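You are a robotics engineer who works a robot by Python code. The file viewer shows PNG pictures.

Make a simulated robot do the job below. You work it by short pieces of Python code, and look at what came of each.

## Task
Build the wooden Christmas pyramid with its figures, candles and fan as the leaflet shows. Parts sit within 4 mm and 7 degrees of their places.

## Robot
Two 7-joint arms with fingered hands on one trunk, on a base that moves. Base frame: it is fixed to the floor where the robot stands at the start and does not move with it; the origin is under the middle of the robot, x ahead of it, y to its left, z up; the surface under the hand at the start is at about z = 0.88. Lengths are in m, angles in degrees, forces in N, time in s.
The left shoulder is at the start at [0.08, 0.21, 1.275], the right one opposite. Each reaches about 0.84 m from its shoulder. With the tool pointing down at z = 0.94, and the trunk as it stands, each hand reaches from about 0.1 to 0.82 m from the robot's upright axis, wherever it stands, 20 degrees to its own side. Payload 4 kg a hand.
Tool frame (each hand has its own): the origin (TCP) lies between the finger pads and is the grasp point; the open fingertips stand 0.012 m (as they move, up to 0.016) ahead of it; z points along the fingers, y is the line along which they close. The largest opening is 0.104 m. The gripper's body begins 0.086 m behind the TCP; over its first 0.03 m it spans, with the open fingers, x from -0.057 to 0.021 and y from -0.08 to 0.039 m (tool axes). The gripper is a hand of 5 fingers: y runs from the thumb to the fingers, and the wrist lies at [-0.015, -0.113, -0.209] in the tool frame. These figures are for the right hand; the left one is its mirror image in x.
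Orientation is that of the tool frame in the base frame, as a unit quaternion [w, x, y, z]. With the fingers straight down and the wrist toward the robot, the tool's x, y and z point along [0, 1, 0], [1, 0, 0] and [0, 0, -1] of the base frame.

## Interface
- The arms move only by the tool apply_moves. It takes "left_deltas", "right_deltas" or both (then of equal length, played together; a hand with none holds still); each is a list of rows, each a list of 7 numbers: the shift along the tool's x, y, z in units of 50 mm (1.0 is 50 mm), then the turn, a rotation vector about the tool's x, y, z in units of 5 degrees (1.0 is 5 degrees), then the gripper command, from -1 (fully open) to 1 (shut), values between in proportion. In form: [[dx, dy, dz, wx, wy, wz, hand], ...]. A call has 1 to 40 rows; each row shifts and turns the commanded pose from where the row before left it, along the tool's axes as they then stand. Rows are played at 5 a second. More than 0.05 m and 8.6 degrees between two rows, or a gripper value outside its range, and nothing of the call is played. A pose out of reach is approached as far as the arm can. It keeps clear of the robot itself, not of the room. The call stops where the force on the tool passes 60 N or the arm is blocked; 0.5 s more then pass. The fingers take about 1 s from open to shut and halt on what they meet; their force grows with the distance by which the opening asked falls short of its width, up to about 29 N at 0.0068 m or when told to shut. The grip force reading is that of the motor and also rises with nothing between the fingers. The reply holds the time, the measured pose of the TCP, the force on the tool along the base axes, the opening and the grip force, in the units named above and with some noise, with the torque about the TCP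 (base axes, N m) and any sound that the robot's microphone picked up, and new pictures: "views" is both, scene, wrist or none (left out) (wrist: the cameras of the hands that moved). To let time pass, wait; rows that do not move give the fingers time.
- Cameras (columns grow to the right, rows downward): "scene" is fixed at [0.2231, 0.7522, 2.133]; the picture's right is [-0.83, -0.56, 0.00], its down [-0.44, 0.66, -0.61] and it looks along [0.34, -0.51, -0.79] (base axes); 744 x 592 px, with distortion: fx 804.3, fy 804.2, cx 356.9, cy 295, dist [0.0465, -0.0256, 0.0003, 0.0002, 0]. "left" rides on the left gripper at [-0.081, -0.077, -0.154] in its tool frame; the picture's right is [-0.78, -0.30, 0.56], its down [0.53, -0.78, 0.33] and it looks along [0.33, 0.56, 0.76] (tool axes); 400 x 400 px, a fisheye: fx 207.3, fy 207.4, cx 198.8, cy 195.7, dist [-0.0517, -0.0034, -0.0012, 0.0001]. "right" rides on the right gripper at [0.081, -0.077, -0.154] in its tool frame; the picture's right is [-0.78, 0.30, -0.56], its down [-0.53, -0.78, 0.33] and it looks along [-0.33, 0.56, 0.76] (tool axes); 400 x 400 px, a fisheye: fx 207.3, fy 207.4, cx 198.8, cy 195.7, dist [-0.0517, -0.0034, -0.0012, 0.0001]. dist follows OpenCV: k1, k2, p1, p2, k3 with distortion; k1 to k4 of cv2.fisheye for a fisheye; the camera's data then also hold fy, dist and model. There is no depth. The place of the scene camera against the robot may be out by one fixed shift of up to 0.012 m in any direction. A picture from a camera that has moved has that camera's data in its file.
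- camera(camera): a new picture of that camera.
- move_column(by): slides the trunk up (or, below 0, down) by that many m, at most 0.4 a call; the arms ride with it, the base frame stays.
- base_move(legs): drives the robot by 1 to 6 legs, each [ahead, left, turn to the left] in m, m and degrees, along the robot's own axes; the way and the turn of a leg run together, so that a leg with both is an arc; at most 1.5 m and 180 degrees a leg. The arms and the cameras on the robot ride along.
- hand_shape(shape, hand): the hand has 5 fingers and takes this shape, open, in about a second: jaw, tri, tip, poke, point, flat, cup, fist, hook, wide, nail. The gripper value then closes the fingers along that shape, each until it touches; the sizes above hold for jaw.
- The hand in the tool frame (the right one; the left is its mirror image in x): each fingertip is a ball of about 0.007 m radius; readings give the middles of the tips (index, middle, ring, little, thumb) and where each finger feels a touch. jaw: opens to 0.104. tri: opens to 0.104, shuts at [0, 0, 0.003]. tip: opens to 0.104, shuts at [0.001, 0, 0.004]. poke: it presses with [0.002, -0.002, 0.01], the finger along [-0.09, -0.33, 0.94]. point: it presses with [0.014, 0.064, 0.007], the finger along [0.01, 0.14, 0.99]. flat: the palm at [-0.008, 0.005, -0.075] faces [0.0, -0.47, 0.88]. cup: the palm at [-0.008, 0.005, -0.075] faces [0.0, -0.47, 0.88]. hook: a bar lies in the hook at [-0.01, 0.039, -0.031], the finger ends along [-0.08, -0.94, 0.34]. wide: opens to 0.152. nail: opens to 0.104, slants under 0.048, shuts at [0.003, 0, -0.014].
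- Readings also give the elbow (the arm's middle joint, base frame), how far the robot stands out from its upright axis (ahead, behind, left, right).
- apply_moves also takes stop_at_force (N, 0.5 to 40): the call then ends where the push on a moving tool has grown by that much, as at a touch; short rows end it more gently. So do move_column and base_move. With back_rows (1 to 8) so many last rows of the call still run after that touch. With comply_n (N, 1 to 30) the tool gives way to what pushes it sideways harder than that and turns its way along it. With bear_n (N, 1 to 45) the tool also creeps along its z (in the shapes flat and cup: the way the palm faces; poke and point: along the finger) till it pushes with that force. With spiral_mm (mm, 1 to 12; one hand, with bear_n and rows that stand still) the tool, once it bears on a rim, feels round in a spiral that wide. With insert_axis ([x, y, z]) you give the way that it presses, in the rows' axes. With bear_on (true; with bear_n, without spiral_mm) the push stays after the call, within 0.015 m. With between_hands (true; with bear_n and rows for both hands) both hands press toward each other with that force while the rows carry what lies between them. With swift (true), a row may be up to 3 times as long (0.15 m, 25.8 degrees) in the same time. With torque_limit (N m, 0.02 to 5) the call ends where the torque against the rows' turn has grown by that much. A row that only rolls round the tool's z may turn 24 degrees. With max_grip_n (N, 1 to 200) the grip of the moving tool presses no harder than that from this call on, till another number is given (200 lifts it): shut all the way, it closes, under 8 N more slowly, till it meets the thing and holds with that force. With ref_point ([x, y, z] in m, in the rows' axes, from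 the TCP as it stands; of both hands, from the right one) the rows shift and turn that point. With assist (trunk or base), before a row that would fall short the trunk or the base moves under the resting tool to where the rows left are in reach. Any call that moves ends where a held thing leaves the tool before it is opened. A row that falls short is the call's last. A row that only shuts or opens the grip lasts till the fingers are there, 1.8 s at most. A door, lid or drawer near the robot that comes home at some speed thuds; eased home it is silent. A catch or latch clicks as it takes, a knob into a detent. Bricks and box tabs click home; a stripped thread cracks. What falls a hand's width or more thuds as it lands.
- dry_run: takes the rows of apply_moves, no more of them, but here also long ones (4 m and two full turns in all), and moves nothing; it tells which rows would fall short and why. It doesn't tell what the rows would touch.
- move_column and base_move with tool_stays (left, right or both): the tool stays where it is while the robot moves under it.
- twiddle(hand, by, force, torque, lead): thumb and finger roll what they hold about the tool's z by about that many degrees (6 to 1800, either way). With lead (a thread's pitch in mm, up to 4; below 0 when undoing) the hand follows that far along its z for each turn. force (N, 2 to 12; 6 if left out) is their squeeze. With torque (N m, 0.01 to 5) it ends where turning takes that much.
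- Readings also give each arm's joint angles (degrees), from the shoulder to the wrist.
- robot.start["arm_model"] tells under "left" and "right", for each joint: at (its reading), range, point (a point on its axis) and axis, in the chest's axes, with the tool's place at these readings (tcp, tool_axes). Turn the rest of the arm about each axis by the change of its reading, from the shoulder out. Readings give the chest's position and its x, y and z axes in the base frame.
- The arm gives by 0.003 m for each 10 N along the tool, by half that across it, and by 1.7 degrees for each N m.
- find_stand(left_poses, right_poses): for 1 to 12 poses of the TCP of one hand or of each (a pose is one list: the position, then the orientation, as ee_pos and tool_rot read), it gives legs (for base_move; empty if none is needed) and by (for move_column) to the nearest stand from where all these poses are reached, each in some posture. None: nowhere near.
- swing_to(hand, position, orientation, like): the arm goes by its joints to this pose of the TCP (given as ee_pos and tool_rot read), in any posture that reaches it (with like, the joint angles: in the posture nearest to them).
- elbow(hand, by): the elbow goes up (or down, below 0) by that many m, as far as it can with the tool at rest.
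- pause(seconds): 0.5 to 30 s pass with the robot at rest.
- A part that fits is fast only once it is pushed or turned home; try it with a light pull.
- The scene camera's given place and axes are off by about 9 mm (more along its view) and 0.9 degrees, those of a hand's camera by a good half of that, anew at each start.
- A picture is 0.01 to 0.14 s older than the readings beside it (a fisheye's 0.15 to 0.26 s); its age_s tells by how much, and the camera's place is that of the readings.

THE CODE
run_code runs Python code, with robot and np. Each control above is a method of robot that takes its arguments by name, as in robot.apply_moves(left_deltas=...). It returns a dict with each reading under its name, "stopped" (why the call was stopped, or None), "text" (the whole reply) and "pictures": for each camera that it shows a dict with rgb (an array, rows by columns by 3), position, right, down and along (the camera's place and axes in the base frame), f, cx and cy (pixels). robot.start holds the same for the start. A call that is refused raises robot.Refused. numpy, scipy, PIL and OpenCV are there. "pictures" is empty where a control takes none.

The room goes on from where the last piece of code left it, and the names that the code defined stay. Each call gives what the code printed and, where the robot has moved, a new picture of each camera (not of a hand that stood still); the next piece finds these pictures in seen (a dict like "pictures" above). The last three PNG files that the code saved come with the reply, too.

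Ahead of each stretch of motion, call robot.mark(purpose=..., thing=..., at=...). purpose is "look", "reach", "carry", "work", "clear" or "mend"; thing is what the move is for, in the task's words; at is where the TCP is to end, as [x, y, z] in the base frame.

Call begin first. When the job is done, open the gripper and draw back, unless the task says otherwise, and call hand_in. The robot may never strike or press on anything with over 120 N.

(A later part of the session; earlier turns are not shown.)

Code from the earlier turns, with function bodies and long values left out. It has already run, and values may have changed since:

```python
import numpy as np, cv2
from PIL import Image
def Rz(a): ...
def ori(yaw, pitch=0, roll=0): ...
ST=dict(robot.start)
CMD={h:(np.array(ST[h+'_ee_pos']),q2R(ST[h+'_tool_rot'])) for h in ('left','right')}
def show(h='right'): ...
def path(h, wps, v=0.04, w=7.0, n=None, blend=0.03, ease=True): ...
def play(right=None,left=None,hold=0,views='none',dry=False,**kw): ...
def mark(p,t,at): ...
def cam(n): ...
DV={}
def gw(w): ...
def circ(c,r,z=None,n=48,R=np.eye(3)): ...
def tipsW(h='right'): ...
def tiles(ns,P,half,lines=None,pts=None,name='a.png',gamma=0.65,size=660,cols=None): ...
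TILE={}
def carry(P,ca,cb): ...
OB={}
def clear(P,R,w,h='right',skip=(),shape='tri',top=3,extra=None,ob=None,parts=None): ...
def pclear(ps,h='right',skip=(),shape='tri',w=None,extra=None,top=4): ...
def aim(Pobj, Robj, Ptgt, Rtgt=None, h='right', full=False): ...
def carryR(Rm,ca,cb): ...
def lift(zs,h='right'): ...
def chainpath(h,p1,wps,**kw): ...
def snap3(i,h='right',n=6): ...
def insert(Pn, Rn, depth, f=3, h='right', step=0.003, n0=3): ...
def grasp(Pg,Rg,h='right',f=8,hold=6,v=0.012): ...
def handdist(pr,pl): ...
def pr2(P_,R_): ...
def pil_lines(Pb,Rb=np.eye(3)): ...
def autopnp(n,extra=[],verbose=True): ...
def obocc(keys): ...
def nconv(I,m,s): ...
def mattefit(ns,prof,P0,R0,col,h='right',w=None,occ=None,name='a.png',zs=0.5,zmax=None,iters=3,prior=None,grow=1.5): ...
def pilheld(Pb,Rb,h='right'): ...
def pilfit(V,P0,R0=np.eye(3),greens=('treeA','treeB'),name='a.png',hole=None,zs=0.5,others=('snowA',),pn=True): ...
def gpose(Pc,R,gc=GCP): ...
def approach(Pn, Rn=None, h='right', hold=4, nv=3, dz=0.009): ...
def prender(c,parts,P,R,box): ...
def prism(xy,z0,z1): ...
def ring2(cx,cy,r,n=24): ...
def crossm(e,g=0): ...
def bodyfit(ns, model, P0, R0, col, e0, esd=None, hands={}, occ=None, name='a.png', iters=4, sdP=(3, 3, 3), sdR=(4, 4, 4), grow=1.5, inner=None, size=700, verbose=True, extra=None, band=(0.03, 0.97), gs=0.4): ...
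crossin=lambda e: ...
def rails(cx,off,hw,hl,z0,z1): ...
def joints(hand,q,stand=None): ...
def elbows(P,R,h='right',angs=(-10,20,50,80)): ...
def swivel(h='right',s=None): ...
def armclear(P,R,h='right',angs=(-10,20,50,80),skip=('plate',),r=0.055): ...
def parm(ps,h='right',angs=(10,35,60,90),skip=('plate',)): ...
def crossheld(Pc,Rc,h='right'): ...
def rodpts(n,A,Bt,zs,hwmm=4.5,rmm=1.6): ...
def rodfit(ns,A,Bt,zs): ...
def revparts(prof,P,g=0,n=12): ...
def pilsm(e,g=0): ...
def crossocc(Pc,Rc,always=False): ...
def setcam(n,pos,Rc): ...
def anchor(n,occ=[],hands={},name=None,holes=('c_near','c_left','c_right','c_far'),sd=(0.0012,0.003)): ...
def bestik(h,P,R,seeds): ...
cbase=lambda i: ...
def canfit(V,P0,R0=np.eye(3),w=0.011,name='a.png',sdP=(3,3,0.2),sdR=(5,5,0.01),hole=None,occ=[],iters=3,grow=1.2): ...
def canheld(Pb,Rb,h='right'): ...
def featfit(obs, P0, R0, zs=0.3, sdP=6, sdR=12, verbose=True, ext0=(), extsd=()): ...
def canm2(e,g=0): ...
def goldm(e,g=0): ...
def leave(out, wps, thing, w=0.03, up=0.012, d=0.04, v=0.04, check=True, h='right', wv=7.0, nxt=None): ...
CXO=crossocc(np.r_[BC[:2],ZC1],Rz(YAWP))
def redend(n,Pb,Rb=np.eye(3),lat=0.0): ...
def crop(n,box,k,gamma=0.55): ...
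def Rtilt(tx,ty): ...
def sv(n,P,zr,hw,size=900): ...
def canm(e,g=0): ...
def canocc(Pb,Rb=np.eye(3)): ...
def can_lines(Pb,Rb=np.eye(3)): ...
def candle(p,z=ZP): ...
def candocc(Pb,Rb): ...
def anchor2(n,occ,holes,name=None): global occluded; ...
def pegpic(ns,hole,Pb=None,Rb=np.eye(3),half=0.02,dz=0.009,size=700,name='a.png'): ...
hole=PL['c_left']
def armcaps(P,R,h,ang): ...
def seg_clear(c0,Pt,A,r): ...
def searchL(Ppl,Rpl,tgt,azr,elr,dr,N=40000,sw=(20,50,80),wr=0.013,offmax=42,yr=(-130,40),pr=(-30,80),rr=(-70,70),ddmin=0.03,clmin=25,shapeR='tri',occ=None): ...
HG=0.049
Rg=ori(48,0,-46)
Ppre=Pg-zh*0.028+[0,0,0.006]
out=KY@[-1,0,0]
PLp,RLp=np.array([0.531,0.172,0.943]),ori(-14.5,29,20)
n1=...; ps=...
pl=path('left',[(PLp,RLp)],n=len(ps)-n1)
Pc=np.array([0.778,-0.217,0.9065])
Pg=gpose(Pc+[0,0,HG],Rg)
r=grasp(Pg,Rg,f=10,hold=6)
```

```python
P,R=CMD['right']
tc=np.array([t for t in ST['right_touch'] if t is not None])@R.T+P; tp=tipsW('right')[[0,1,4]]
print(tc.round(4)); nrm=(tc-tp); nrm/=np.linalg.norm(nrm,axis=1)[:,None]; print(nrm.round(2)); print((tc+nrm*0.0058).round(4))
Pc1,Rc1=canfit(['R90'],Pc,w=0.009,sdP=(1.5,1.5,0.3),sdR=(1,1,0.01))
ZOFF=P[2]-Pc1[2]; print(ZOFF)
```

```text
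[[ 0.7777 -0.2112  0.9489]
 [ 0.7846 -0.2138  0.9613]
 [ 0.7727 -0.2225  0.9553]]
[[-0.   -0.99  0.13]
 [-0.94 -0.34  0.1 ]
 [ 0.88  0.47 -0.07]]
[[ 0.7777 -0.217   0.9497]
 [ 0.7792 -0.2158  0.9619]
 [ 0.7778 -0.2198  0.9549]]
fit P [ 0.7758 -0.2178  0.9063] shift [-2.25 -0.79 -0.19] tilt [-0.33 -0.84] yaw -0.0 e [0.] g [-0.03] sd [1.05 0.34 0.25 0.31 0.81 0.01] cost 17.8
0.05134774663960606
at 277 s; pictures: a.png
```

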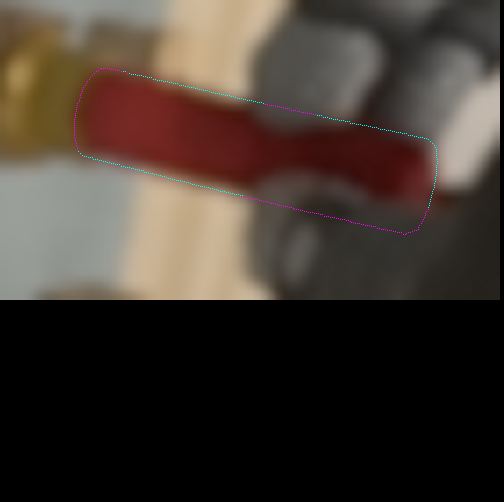

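```python
Pc1=np.array([0.7775,-0.2181,0.9064]); OB.pop('can2',None); ex=canheld(Pc1,np.eye(3))
P,R=CMD['right']; offT=R.T@(Pc1-P)
def atb(Pb,yaw): Rn=Rz(yaw-48)@R; return (np.array(Pb)-Rn@offT,Rn)
p1=lift([0.002,0.006,0.012,0.022])
wps=[atb([0.765,-0.20,0.985],47),atb([0.70,-0.11,1.075],38),atb([0.655,0.0,1.085],26),atb([0.70,0.095,1.07],14),atb(hole+[0.002,0.012,0.06],12),atb(hole+[0,0,0.019],12)]
ps=chainpath('right',p1,wps,v=0.035,w=6,blend=0.04)
print(len(ps),pclear(ps[3:] and ps,extra=ex,w=0.009,top=6),parm(ps),handdist(ps,[CMD['left']]))
print(play(right=ps,dry=True)); print(ST['right_joint angles'])
```

```text
23 [(6.1, 'table', 'held', 0), (6.5, 'plate', 'held', 22), (18.1, 'p_nl', 'thumb', 22), (18.1, 'spindle', 'held', 14), (19.6, 'cross', 'held', 16), (26.4, 'p_nr', 'held', 13)] (46, 'table', 10, 0) [261, 261, 261, 262, 258, 252, 241, 222, 207, 194, 180, 161, 141, 129, 117, 109, 113, 112, 99, 84, 73, 54, 44]
every row is in reach
right fingertips at the last pose, as now bent (base frame): [[0.724, 0.088, 0.97], [0.729, 0.076, 0.982], [0.704, 0.11, 1.041], [0.705, 0.105, 1.053], [0.705, 0.078, 0.976]]
[48.4, 71.2, -106.6, 92.0, 12.7, -44.5, 17.0]
at 277 s; pictures: scene
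```

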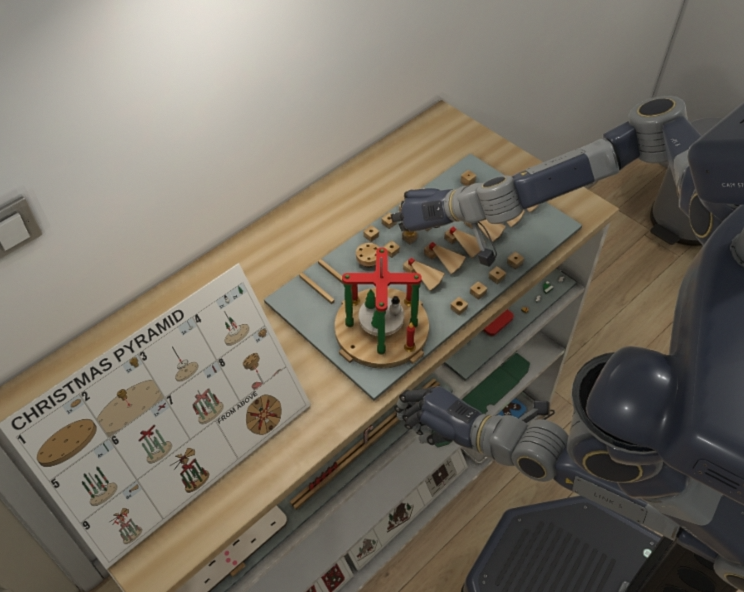

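```python
wps=[atb([0.765,-0.20,0.99],47),atb([0.695,-0.115,1.085],38),atb([0.648,0.0,1.095],26),atb([0.70,0.105,1.08],14),atb(hole+[0.003,0.018,0.065],12),atb(hole+[0,0,0.020],12)]
ps=chainpath('right',p1,wps,v=0.03,w=6,blend=0.04)
print(len(ps),pclear(ps,extra=ex,w=0.009,top=6),parm(ps),handdist(ps,[CMD['left']])[-5:])
cA=cam('R90')
mark('carry','candle',atb(hole,12)[0])
r=play(right=ps,hold=5); show('right'); print(swivel(),ST['right_joint angles'],ST['right_touch'])
ns=snap3(91)
P,R2=CMD['right']; Pb=P+R2@offT
pegpic(['R91','L91'],hole,Pb,half=0.04,dz=0.025)
```

```text
27 [(6.1, 'table', 'held', 0), (7.5, 'plate', 'held', 26), (18.1, 'p_nl', 'thumb', 26), (21.4, 'spindle', 'held', 26), (29.3, 'p_fl', 'middle', 26), (29.6, 'cross', 'thumb', 24)] (46, 'table', 10, 0) [96, 85, 72, 53, 45]
t 284.4 right P [0.7171 0.0817 0.9792] err mm [-0.2 -1.2  1.7] rot err [ 0.16 -0.02  0.3 ] F [-0.3, -0.8, 0.9] T [0.04, -0.02, -0.02] w 0.0065 gf 10.2 stopped None
98 [-28.8, 78.5, -102.6, 43.0, 37.4, -92.1, 52.6] [[0.0048, 0.0049, 0.0073], [-0.0084, 0.0084, 0.0037], None, None, [-0.0019, -0.0045, 0.0043]]
fine right [0.7165 0.0813 0.9787] vs cmd mm [-0.8 -1.6  1.2] deg [ 0.1  -0.02  0.26]
at 284 s; pictures: scene, right, a.png
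```

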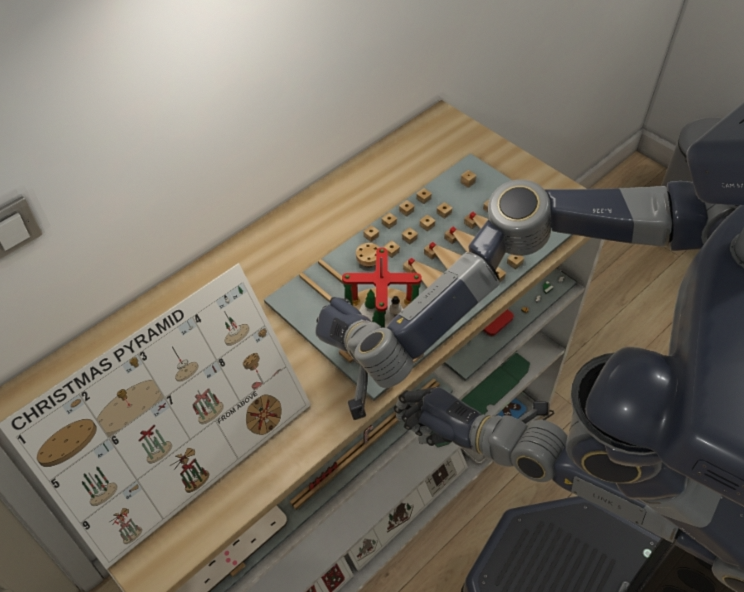

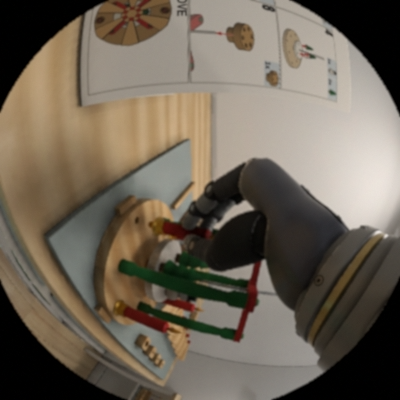

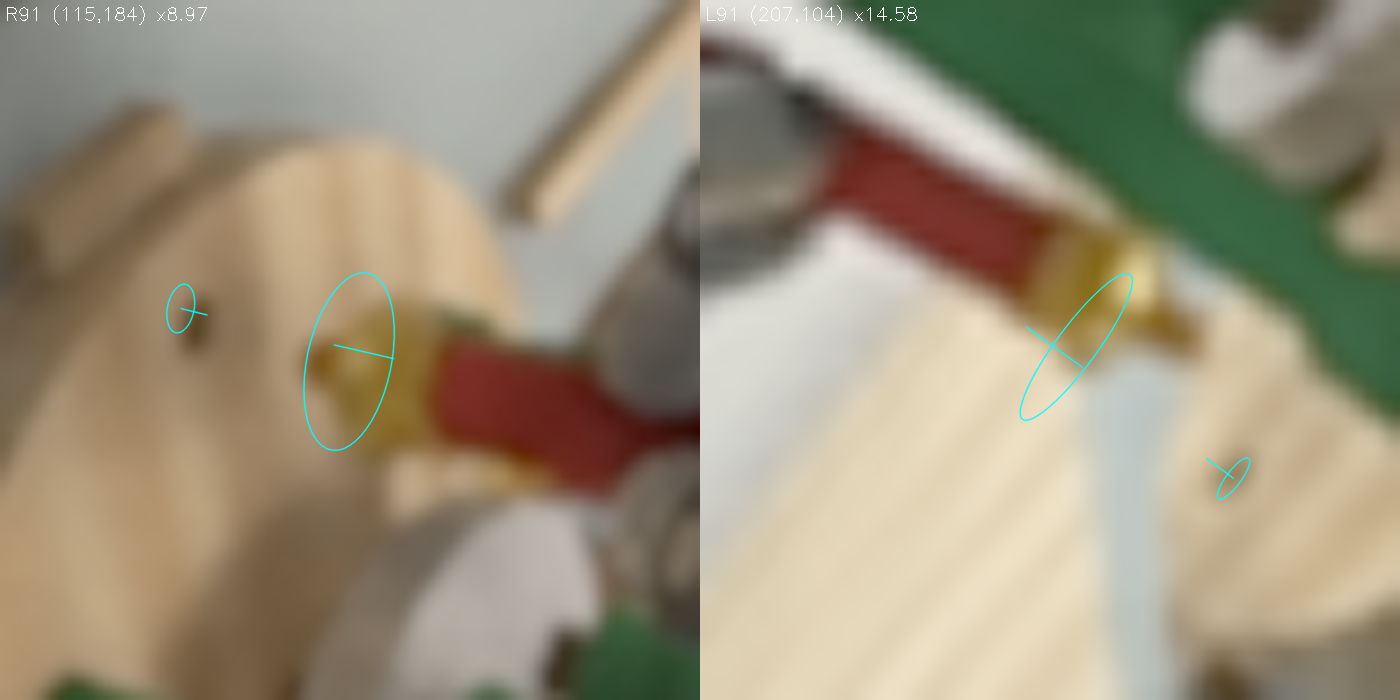

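```python
Pb0=Pb+[0,-0.007,0]; Rb0=Rtilt(0,9)
print(Rb0[:,2])
cocc=canocc(Pb0,Rb0)
for n in ('R91','L91'):
    anchor2(n,[CXO,(*obocc(['c_right','c_far','c_near'])[:2],False),(cocc[0],cocc[1],False)],('c_left',),name='b.png' if n=='R91' else 'c.png')
Pb1,Rb1=canfit(['R91','L91'],Pb0,Rb0,w=0.009,hole=hole,sdP=(4,4,1))
```

```text
[0.     0.1564 0.9877]
R91 anchor: scene shift at pillar tops [ 0.88 -3.6   1.3 ] dv [-1.8 -3.6 -1.9 -5.6  0.2  0.4] ['c_left']
L91 anchor: scene shift at pillar tops [ 1.32  0.07 -0.13] dv [-0.8  0.1 -1.6 -1.5  0.8  2.6] ['c_left']
fit P [0.7149 0.0697 0.9275] shift [-2.59 -0.45  0.09] tilt [3.45 9.11] yaw -0.0 e [0.] g [-0.64 -0.49] sd [1.36 0.53 0.52 1.04 2.19 0.04] cost 12.1
base-hole [-3.31 -8.98 21.32] tip-hole [ -3.91 -10.56  11.46]
at 284 s; pictures: b.png, c.png, a.png
```

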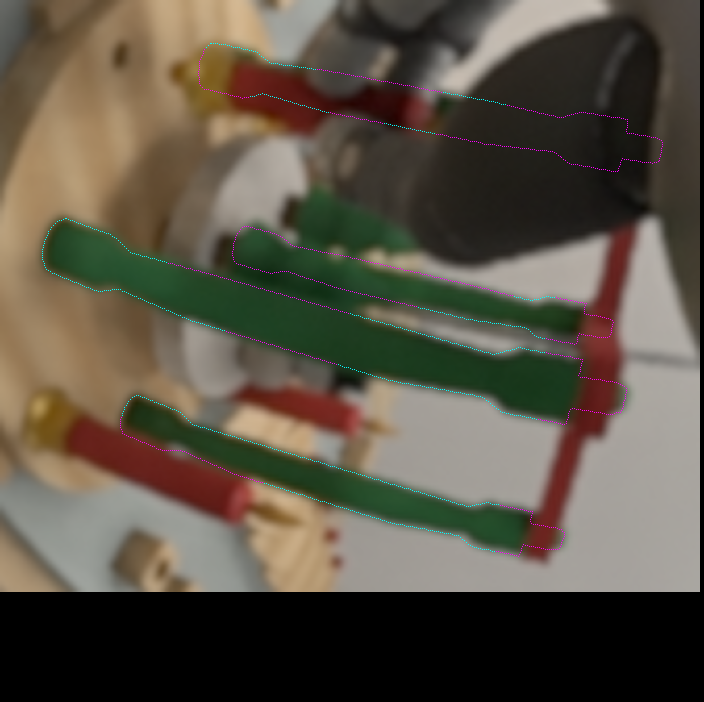

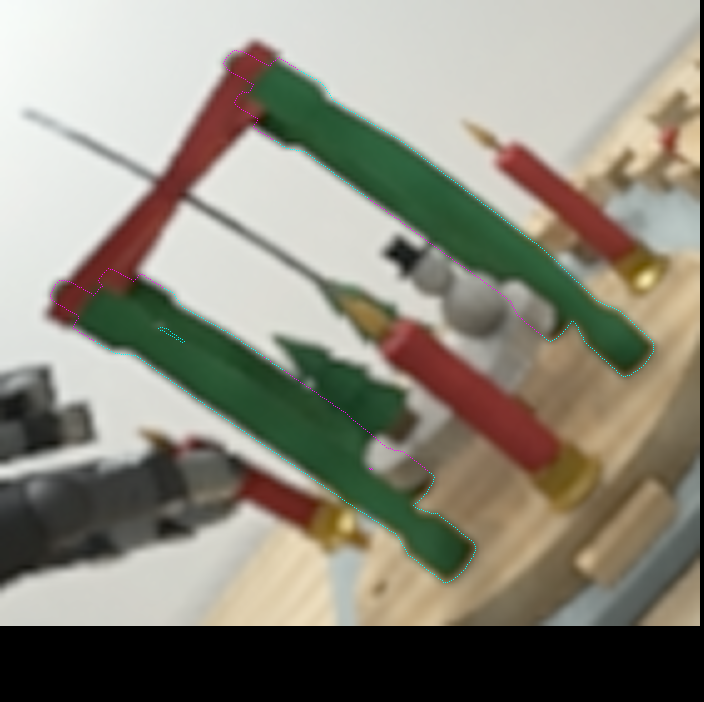

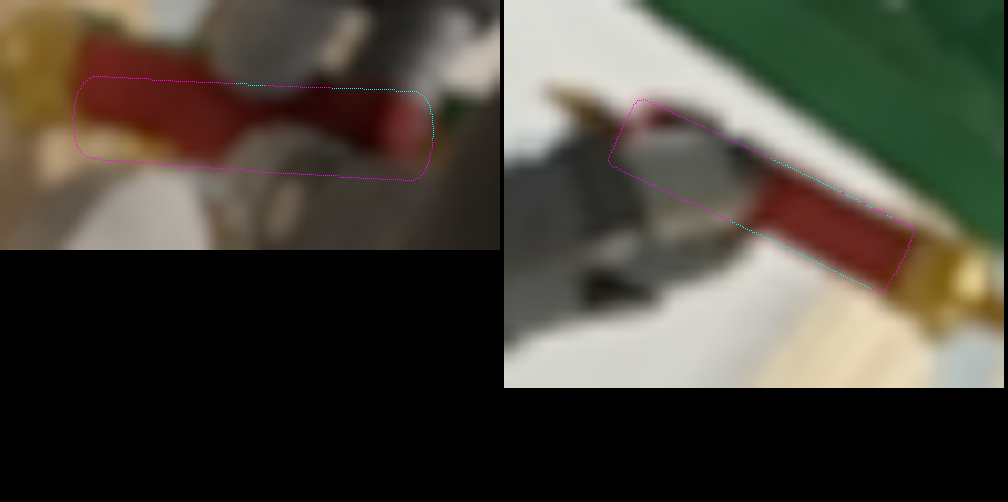

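```python
tiles(['R91','L91'],hole+[0,-0.004,0.048],0.058,size=900,gamma=0.55,lines=[circ(hole,0.003)])
```

```text
at 284 s; pictures: a.png
```

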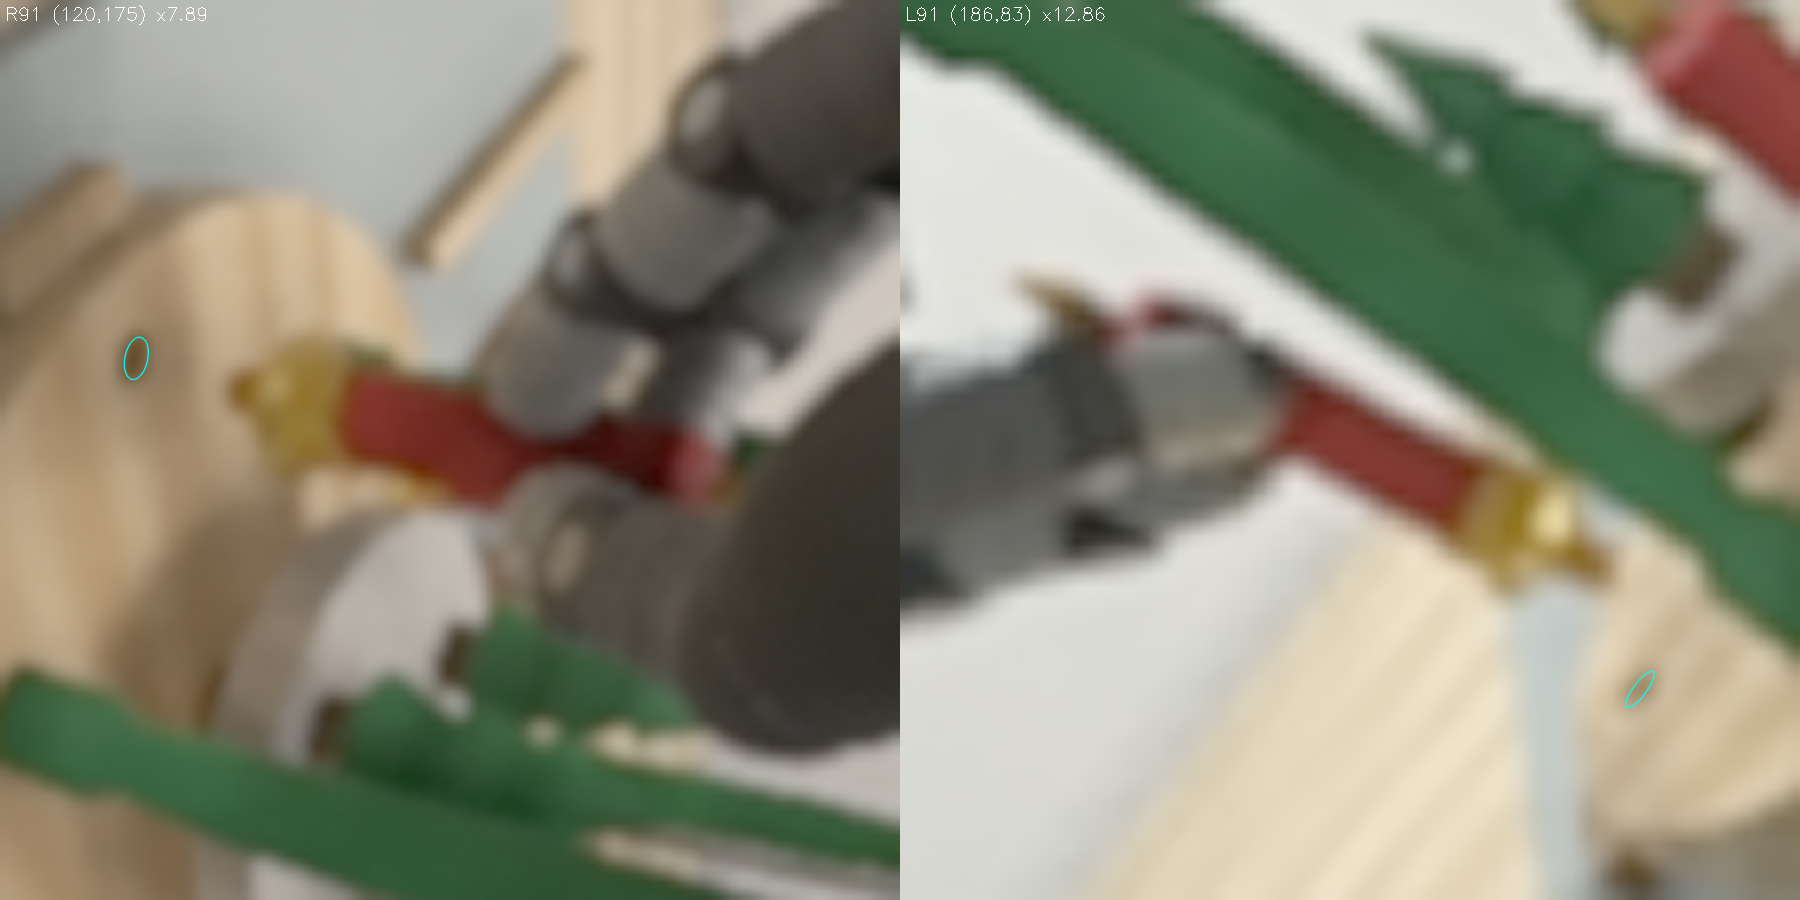

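```python
tR,tL=TILE['R91'],TILE['L91']
obs=[('R91','side',tR(380,374),0.0065,0.4),('R91','side',tR(450,386),0.0065,0.4),('R91','side',tR(620,421),0.0065,0.4),('R91','side',tR(670,429),0.0065,0.5),('R91','side',tR(360,457),0.0065,0.5),
 ('R91','pt',tR(243,390),-0.0095,0.5),('R91','pt',tR(697,467),0.062,0.8),('R91','ring',tR(305,338),(0.0105,0.002),0.6),('R91','ring',tR(290,474),(0.0105,0.002),0.6),
 ('L91','side',tL(420,381),0.0065,0.5),('L91','side',tL(550,450),0.0065,0.5),('L91','side',tL(420,474),0.0065,0.5),('L91','side',tL(520,525),0.0065,0.5),('L91','pt',tL(113,272),0.080,0.7),('L91','pt',tL(702,578),-0.0095,0.6)]
Pb1,Rb1=featfit(obs,np.r_[Pb0[:2],0.9275],Rb0,zs=1.0)
print('base-hole',((Pb1-hole)*1000).round(2))
tiles(['R91','L91'],hole+[0,-0.004,0.048],0.058,size=700,gamma=0.55,lines=can_lines(Pb1,Rb1))
```

```text
feat shift [ 6.21  0.01 -0.74] tilt [-5.72  7.52] ext [] sd [0.59 0.6  0.52 0.82 0.89] res [-0.9 -0.  -0.4  0.  -2.2 -0.4  0.6  3.2 -1.6 -1.8 -0.7 -3.  -3.3 -1.1 -1.2 -0.8 -3.1  1.   0.2]
base-hole [ 5.48 -8.51 20.55]
at 284 s; pictures: a.png
```

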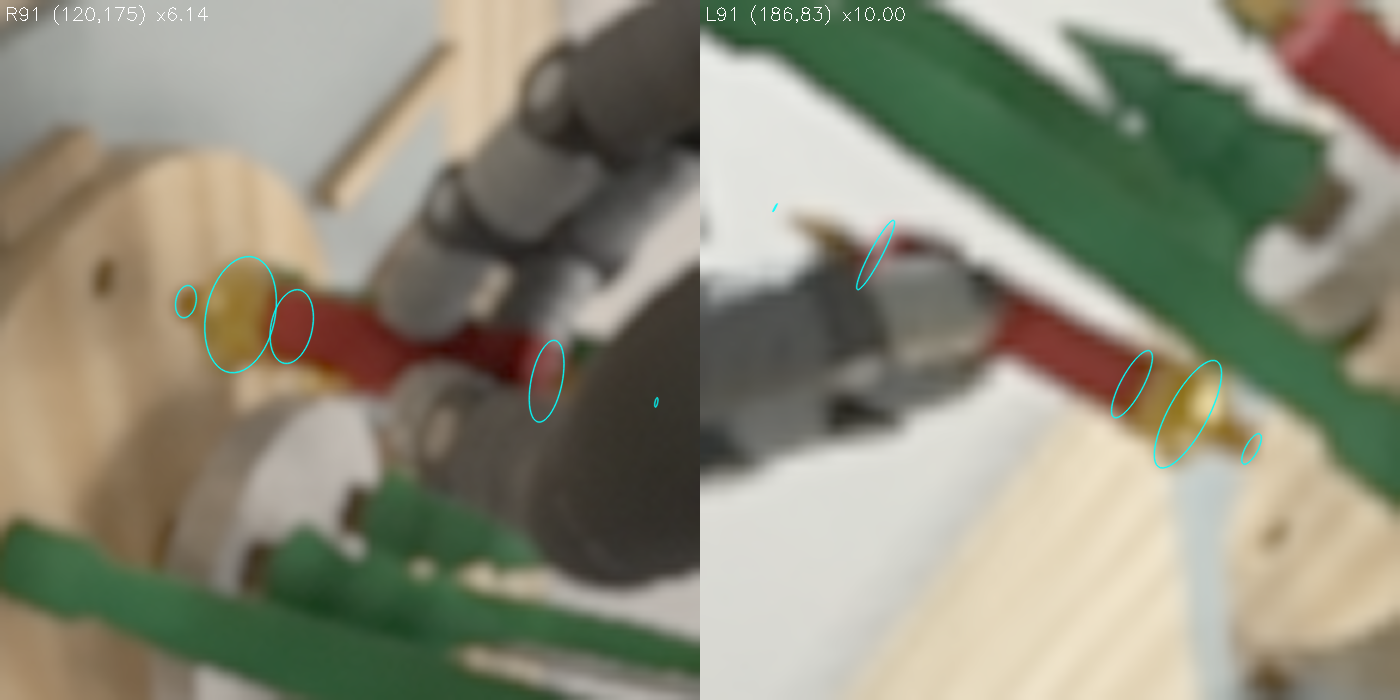

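```python
Pn,Rn=aim(Pb1,Rb1,hole+[0,0,0.013])
print(Pn-CMD['right'][0],clear(Pn-[0,0,0.013],Rn,0.03,skip=('plate',)))
cA=cam('R91'); ZOFF=Pn[2]-(hole[2]+0.013)
mark('carry','candle',Pn-[0,0,0.013])
P,R=CMD['right']
ps=path('right',[(Pn+[0,0,0.005],Rn)],n=4,ease=False)+[(Pn+[0,0,0.005*u],Rn,1.0) for u in (0.5,0.15,0)]
r=play(right=ps,hold=5); show('right')
ns=snap3(92)
for n in ('R92','L92'):
    cocc=canocc(hole+[0,0,0.013],np.eye(3))
    anchor2(n,[CXO,(*obocc(['c_right','c_far','c_near'])[:2],False),(cocc[0],cocc[1],False)],('c_left',) if n=='L92' else (),name=None)
Pb2=carry(Pb1,cA,cam('R92')); Rb2=carryR(Rb1,cA,cam('R92')); print(((Pb2-hole)*1000).round(2),Rb2[:,2], CMD['right'][0][2]-ZOFF-hole[2])
tiles(['R92','L92'],hole+[0,0,0.04],0.055,size=900,gamma=0.6,lines=[np.array([hole-[0,0,0.012],hole-[0,0,0.005]])])
```

```text
[-0.0002  0.0016 -0.0061] [(12.0, 'p_nl', 'thumb'), (24.7, 'p_fl', 'little'), (26.4, 'treeB', 'thumb')]
t 287.0 right P [0.7156 0.0831 0.9743] err mm [-0.7  0.2  1.7] rot err [-0.04  0.39  0.  ] F [1.0, -0.5, -1.5] T [0.01, -0.01, 0.0] w 0.0064 gf 10.2 stopped None
fine right [0.7158 0.0831 0.9744] vs cmd mm [-0.5  0.2  1.8] deg [ 0.01  0.32 -0.01]
R92 anchor: scene shift at pillar tops [-0.22 -2.42  2.8 ] dv [-3.8 -3.1  0.7 -4.4  3.8 -1.3] []
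L92 anchor: scene shift at pillar tops [0.88 0.31 0.11] dv [-0.   0.1 -1.  -0.6 -0.2  1.6] ['c_left']
[ 0.42 -1.46 12.52] [0.0035 0.0028 1.    ] 0.014785557236728808
at 287 s; pictures: scene, right, a.png
```

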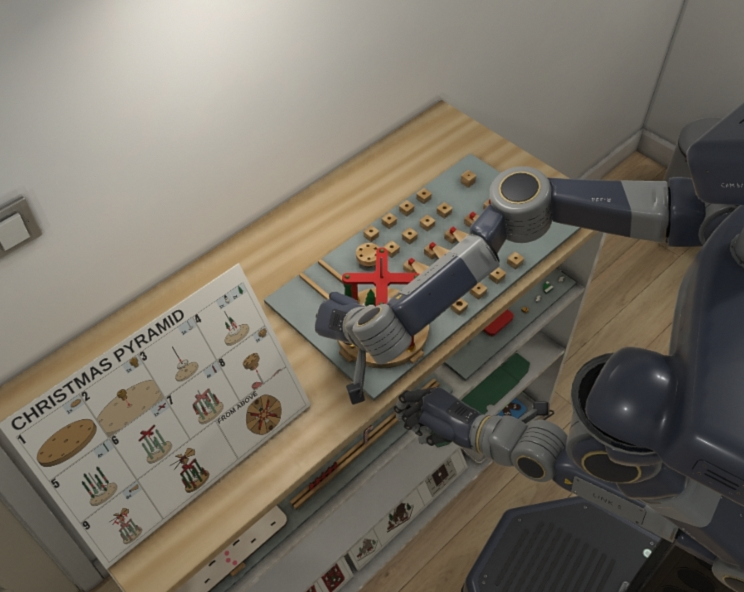

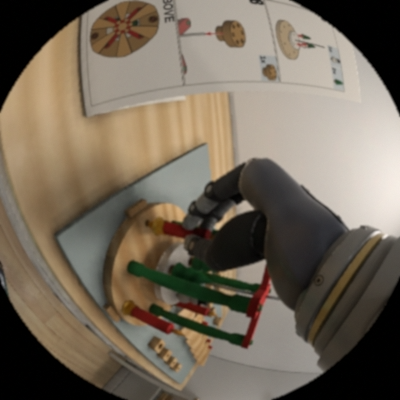

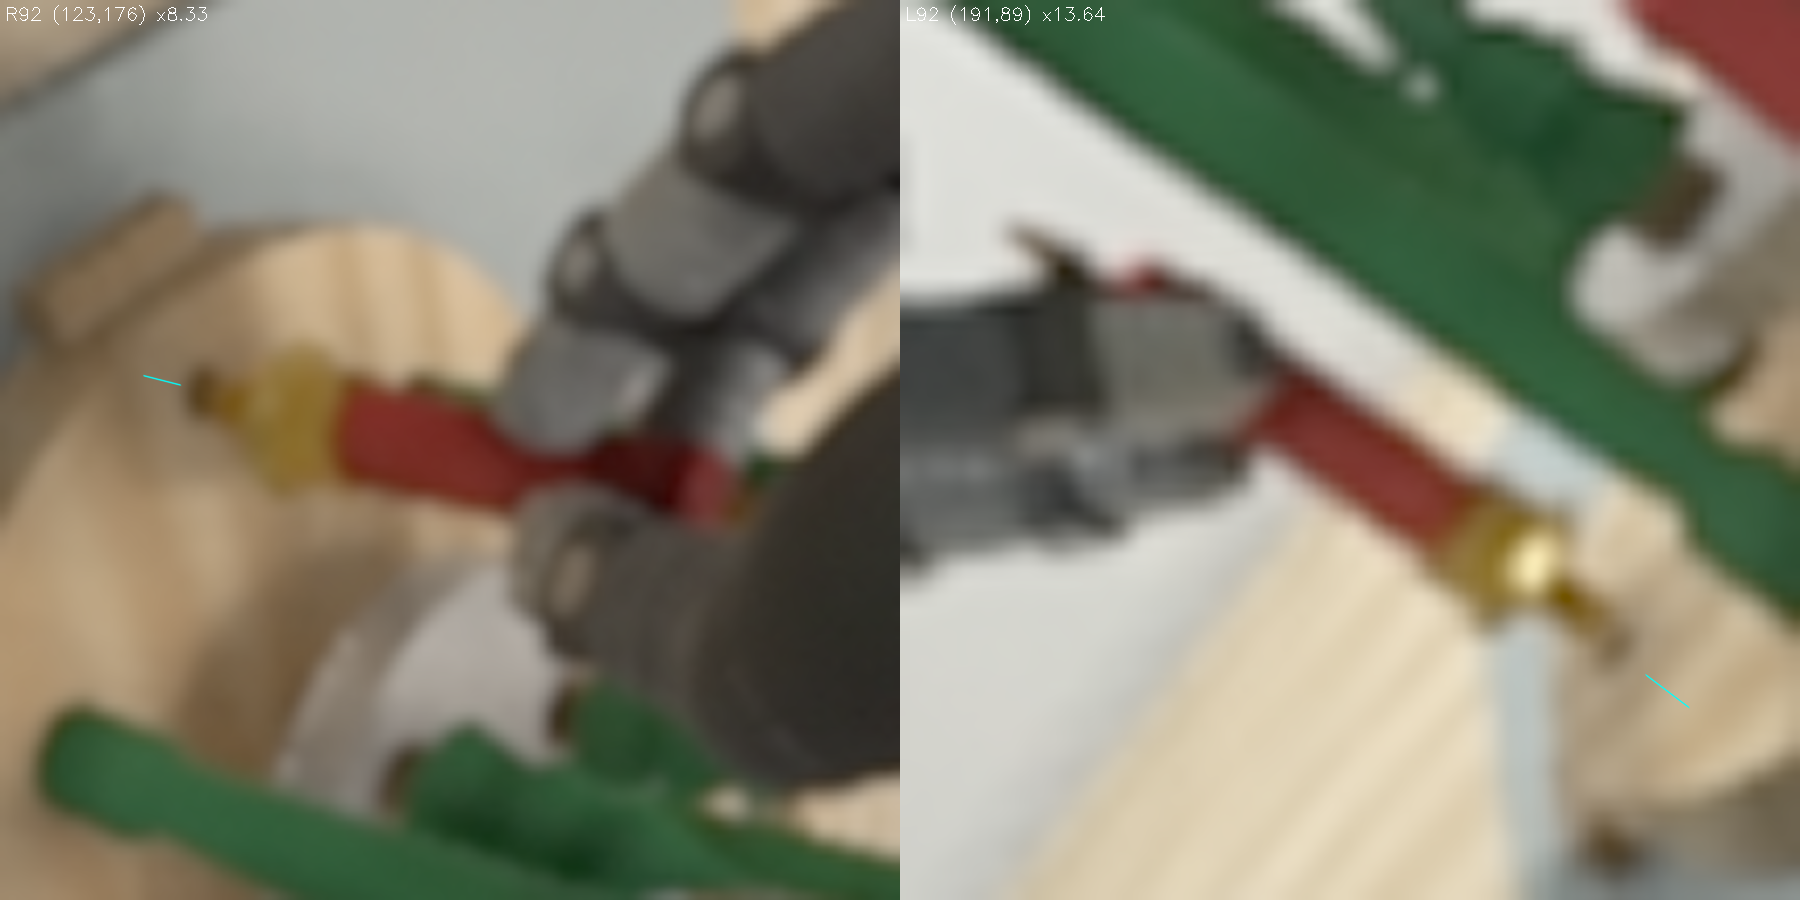

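```python
tR,tL=TILE['R92'],TILE['L92']
obs0=[('R92','side',tR(360,382),0.0065,0.4),('R92','side',tR(480,410),0.0065,0.4),('R92','side',tR(360,481),0.0065,0.4),('R92','side',tR(490,510),0.0065,0.4),('R92','side',tR(660,447),0.0065,0.5),('R92','pt',tR(703,488),0.062,0.8),
 ('L92','side',tL(410,370),0.006,0.5),('L92','side',tL(560,481),0.006,0.5),('L92','side',tL(380,460),0.006,0.5),('L92','side',tL(510,553),0.006,0.5),('L92','pt',tL(108,224),0.077,0.7)]
Pb3,Rb3=featfit(obs0,Pb2,Rb2,zs=1.0); print(((Pb3-hole)*1000).round(2))
pegpic(['R92','L92'],hole,None,half=0.018,dz=0.008,size=850)
```

```text
feat shift [-0.55  0.9   0.05] tilt [ 0.11 -0.1 ] ext [] sd [0.91 0.64 0.79 0.83 1.84] res [-0.8 -1.5 -1.  -1.9 -1.3  2.7 -2.2 -0.5 -1.5 -1.  -0.6 -0.2  1.2]
[-0.13 -0.56 12.57]
at 287 s; pictures: a.png
```

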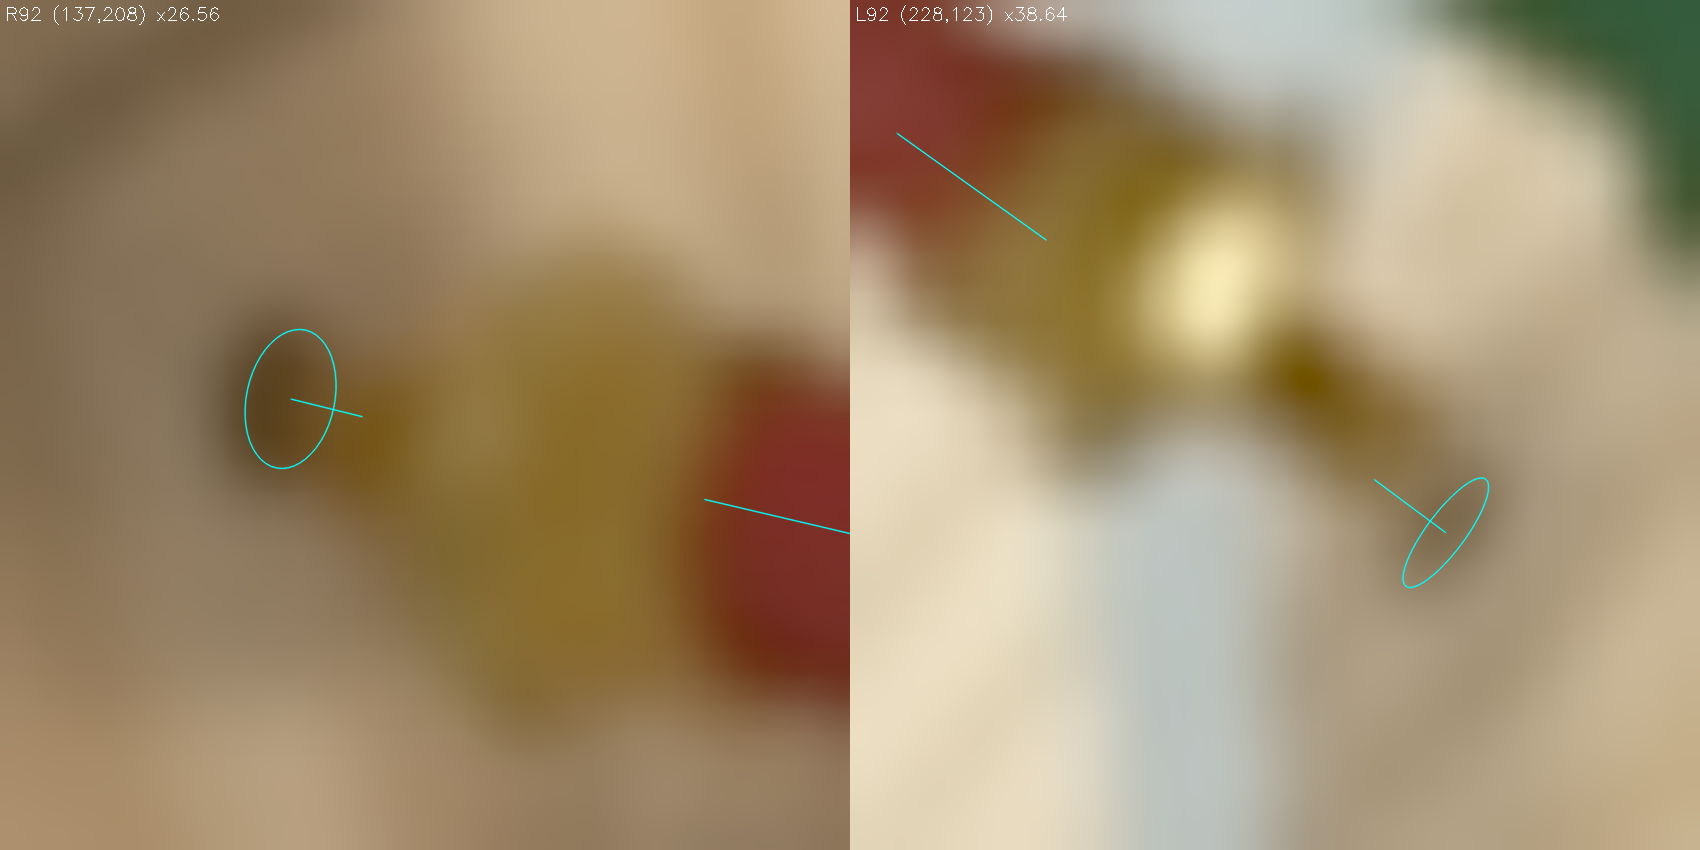

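```python
P,R=CMD['right']
mark('carry','candle',P+[0.00025,0.0011,-0.0135])
r=insert(P+[0.00025,0.0011,0],R,0.0138,f=2.5,n0=2,step=0.002)
print(r['stopped'])
ns=snap3(93)
tiles(['R93','L93'],hole+[0,0,0.02],0.045,lines=can_lines(hole),name='a.png',size=700,gamma=0.6)
```

```text
t 288.9 right P [0.7175 0.0846 0.9694] err mm [0. 0. 0.] rot err [0. 0. 0.] F [-0.4, -0.2, 1.5] T [0.01, -0.01, 0.04] w 0.0064 gf 9.9 stopped stopped in row 7 (right hand): the force on the tool changed by as much as was asked; the commanded pose now lies on the row's line, as far along as the tool got
below aim mm 5.0 [[0.008, 0.0074, 0.0034], [-0.0089, 0.0106, 0.0032], [-0.0255, -0.0046, -0.0662], [-0.0367, -0.0043, -0.0711], [-0.0004, -0.0106, 0.003]] [[0.0041, 0.0047, 0.0072], [-0.0076, 0.0071, 0.0025], None, None, [-0.0019, -0.0055, 0.0026]]
stopped in row 7 (right hand): the force on the tool changed by as much as was asked; the commanded pose now lies on the row's line, as far along as the tool got
fine right [0.717  0.0844 0.9699] vs cmd mm [-0.5 -0.2  0.5] deg [ 0.03 -0.05 -0.02]
at 289 s; pictures: scene, right, a.png
```

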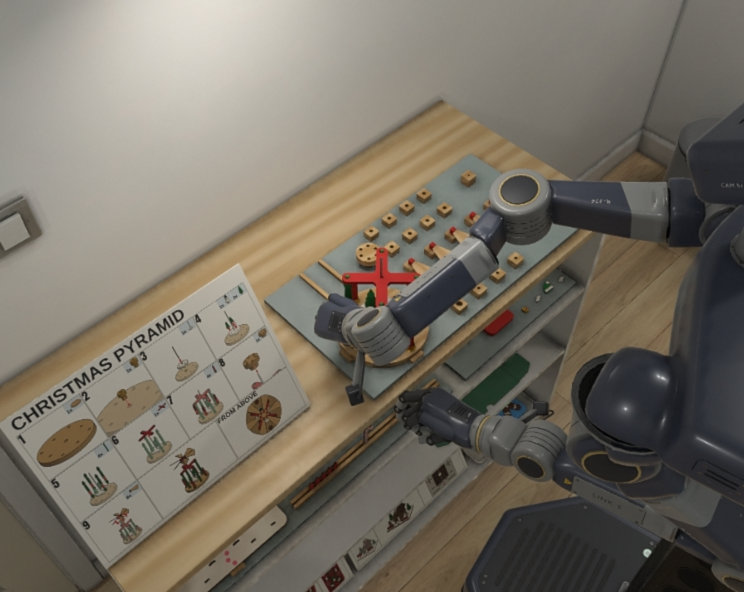

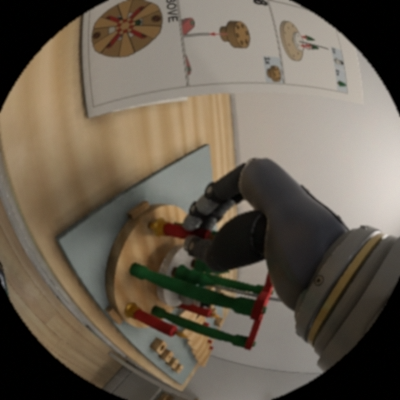

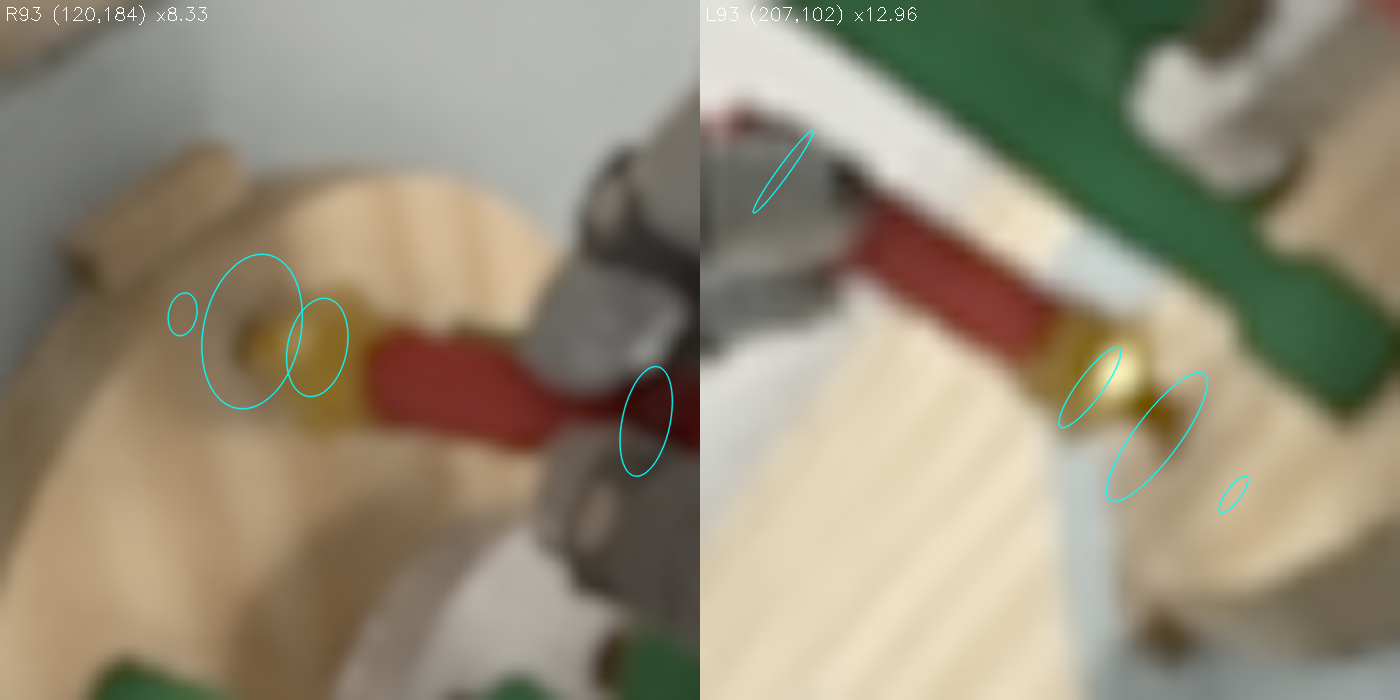

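```python
for n in ('R93','L93'):
    cocc=canocc(hole+[0,0,0.010],np.eye(3))
    anchor2(n,[CXO,(*obocc(['c_right','c_far','c_near'])[:2],False),(cocc[0],cocc[1],False)],(),name=None)
DV['L93']=DV['L92'].copy() if False else DV['L93']
ims=[]
for n in ('R92','R93','L92','L93'):
    a=sv(n,hole,(-0.008,0.085),0.02); ims.append(a)
print([a.shape for a in ims],ims[0].dtype)
Image.fromarray(np.hstack(ims)).save('a.png')
```

```text
R93 anchor: scene shift at pillar tops [ 0.14 -2.69  2.27] dv [-3.5 -2.7 -0.1 -3.   3.8 -1.1] []
L93 anchor: scene shift at pillar tops [1.55 0.3  0.02] dv [-0.3  0.6 -1.3  0.7  0.4  2. ] []
[(900, 387, 3), (900, 387, 3), (900, 387, 3), (900, 387, 3)] uint8
at 289 s; pictures: a.png
```

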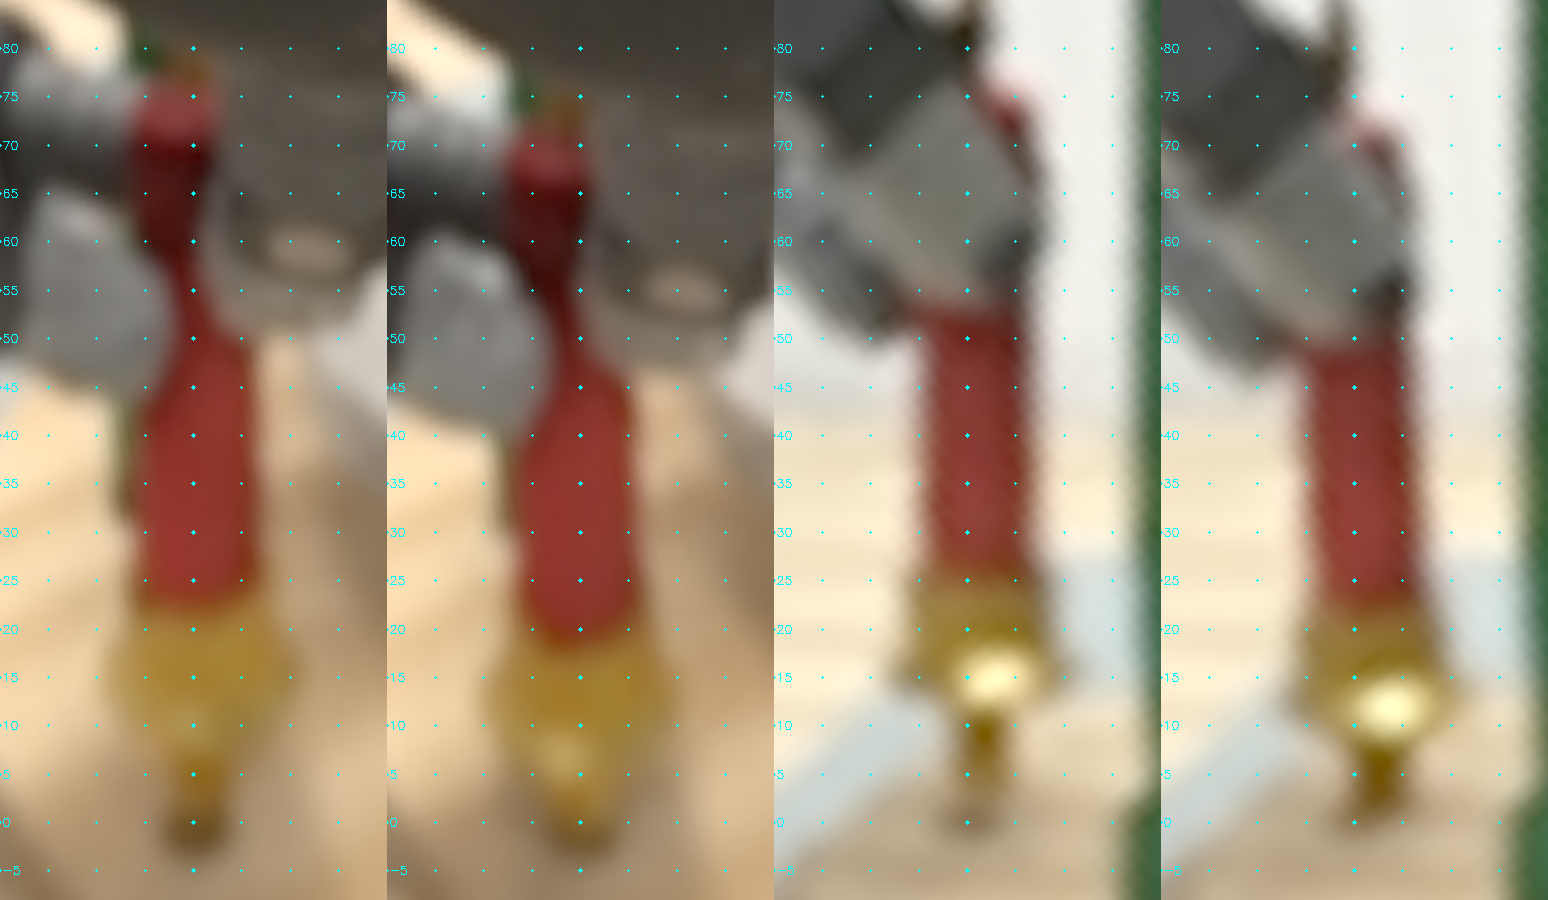

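```python
Rb4=Rtilt(1.5,2.7); tip=hole+[0.0017,-0.0023,0.0]
Pn,Rn=aim(tip,Rb4,hole+[0,0,0.002])
P,R=CMD['right']; print((Pn-P)*1000)
mark('mend','candle',Pn)
ps=[(P+[0,0,0.003],R,1.0)]; ps=chainpath('right',ps,[(Pn+[0,0,0.002],Rn)],n=2,ease=False)+[(Pn+[0,0,0.0005],Rn,1.0),(Pn,Rn,1.0)]
r=play(right=ps,hold=4); show('right')
ns=snap3(94)
def chk(i,hole,zr=(-0.008,0.085),hw=0.02,zb=0.011):
    ims=[]
    for n in ('R%d'%i,'L%d'%i):
        cocc=canocc(hole+[0,0,zb],np.eye(3))
        anchor2(n,[CXO,(*obocc(['c_right','c_far','c_near'])[:2],False),(cocc[0],cocc[1],False)],(),name=None)
        ims.append(sv(n,hole,zr,hw))
    for n in ('R%d'%i,'L%d'%i): ims.append(sv(n,hole,(-0.008,0.022),0.0075))
    Image.fromarray(np.hstack(ims)).save('a.png')
chk(94,hole)
```

```text
[-3.3712 -0.7082  2.2096]
t 290.8 right P [0.7144 0.0837 0.971 ] err mm [ 0.7  0.  -1.1] rot err [ 0.02 -0.02  0.05] F [-0.1, -1.0, -0.2] T [-0.01, 0.02, -0.03] w 0.0064 gf 9.3 stopped None
fine right [0.7129 0.0839 0.9711] vs cmd mm [-0.7  0.3 -1.1] deg [-0.02 -0.02  0.06]
R94 anchor: scene shift at pillar tops [ 0.1  -1.79  1.5 ] dv [-2.8 -2.6  0.6 -6.5  4.6 -1. ] []
L94 anchor: scene shift at pillar tops [0.73 0.33 0.14] dv [-0.1  0.2 -0.7  0.3  0.1  1.8] []
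at 291 s; pictures: scene, right, a.png
```

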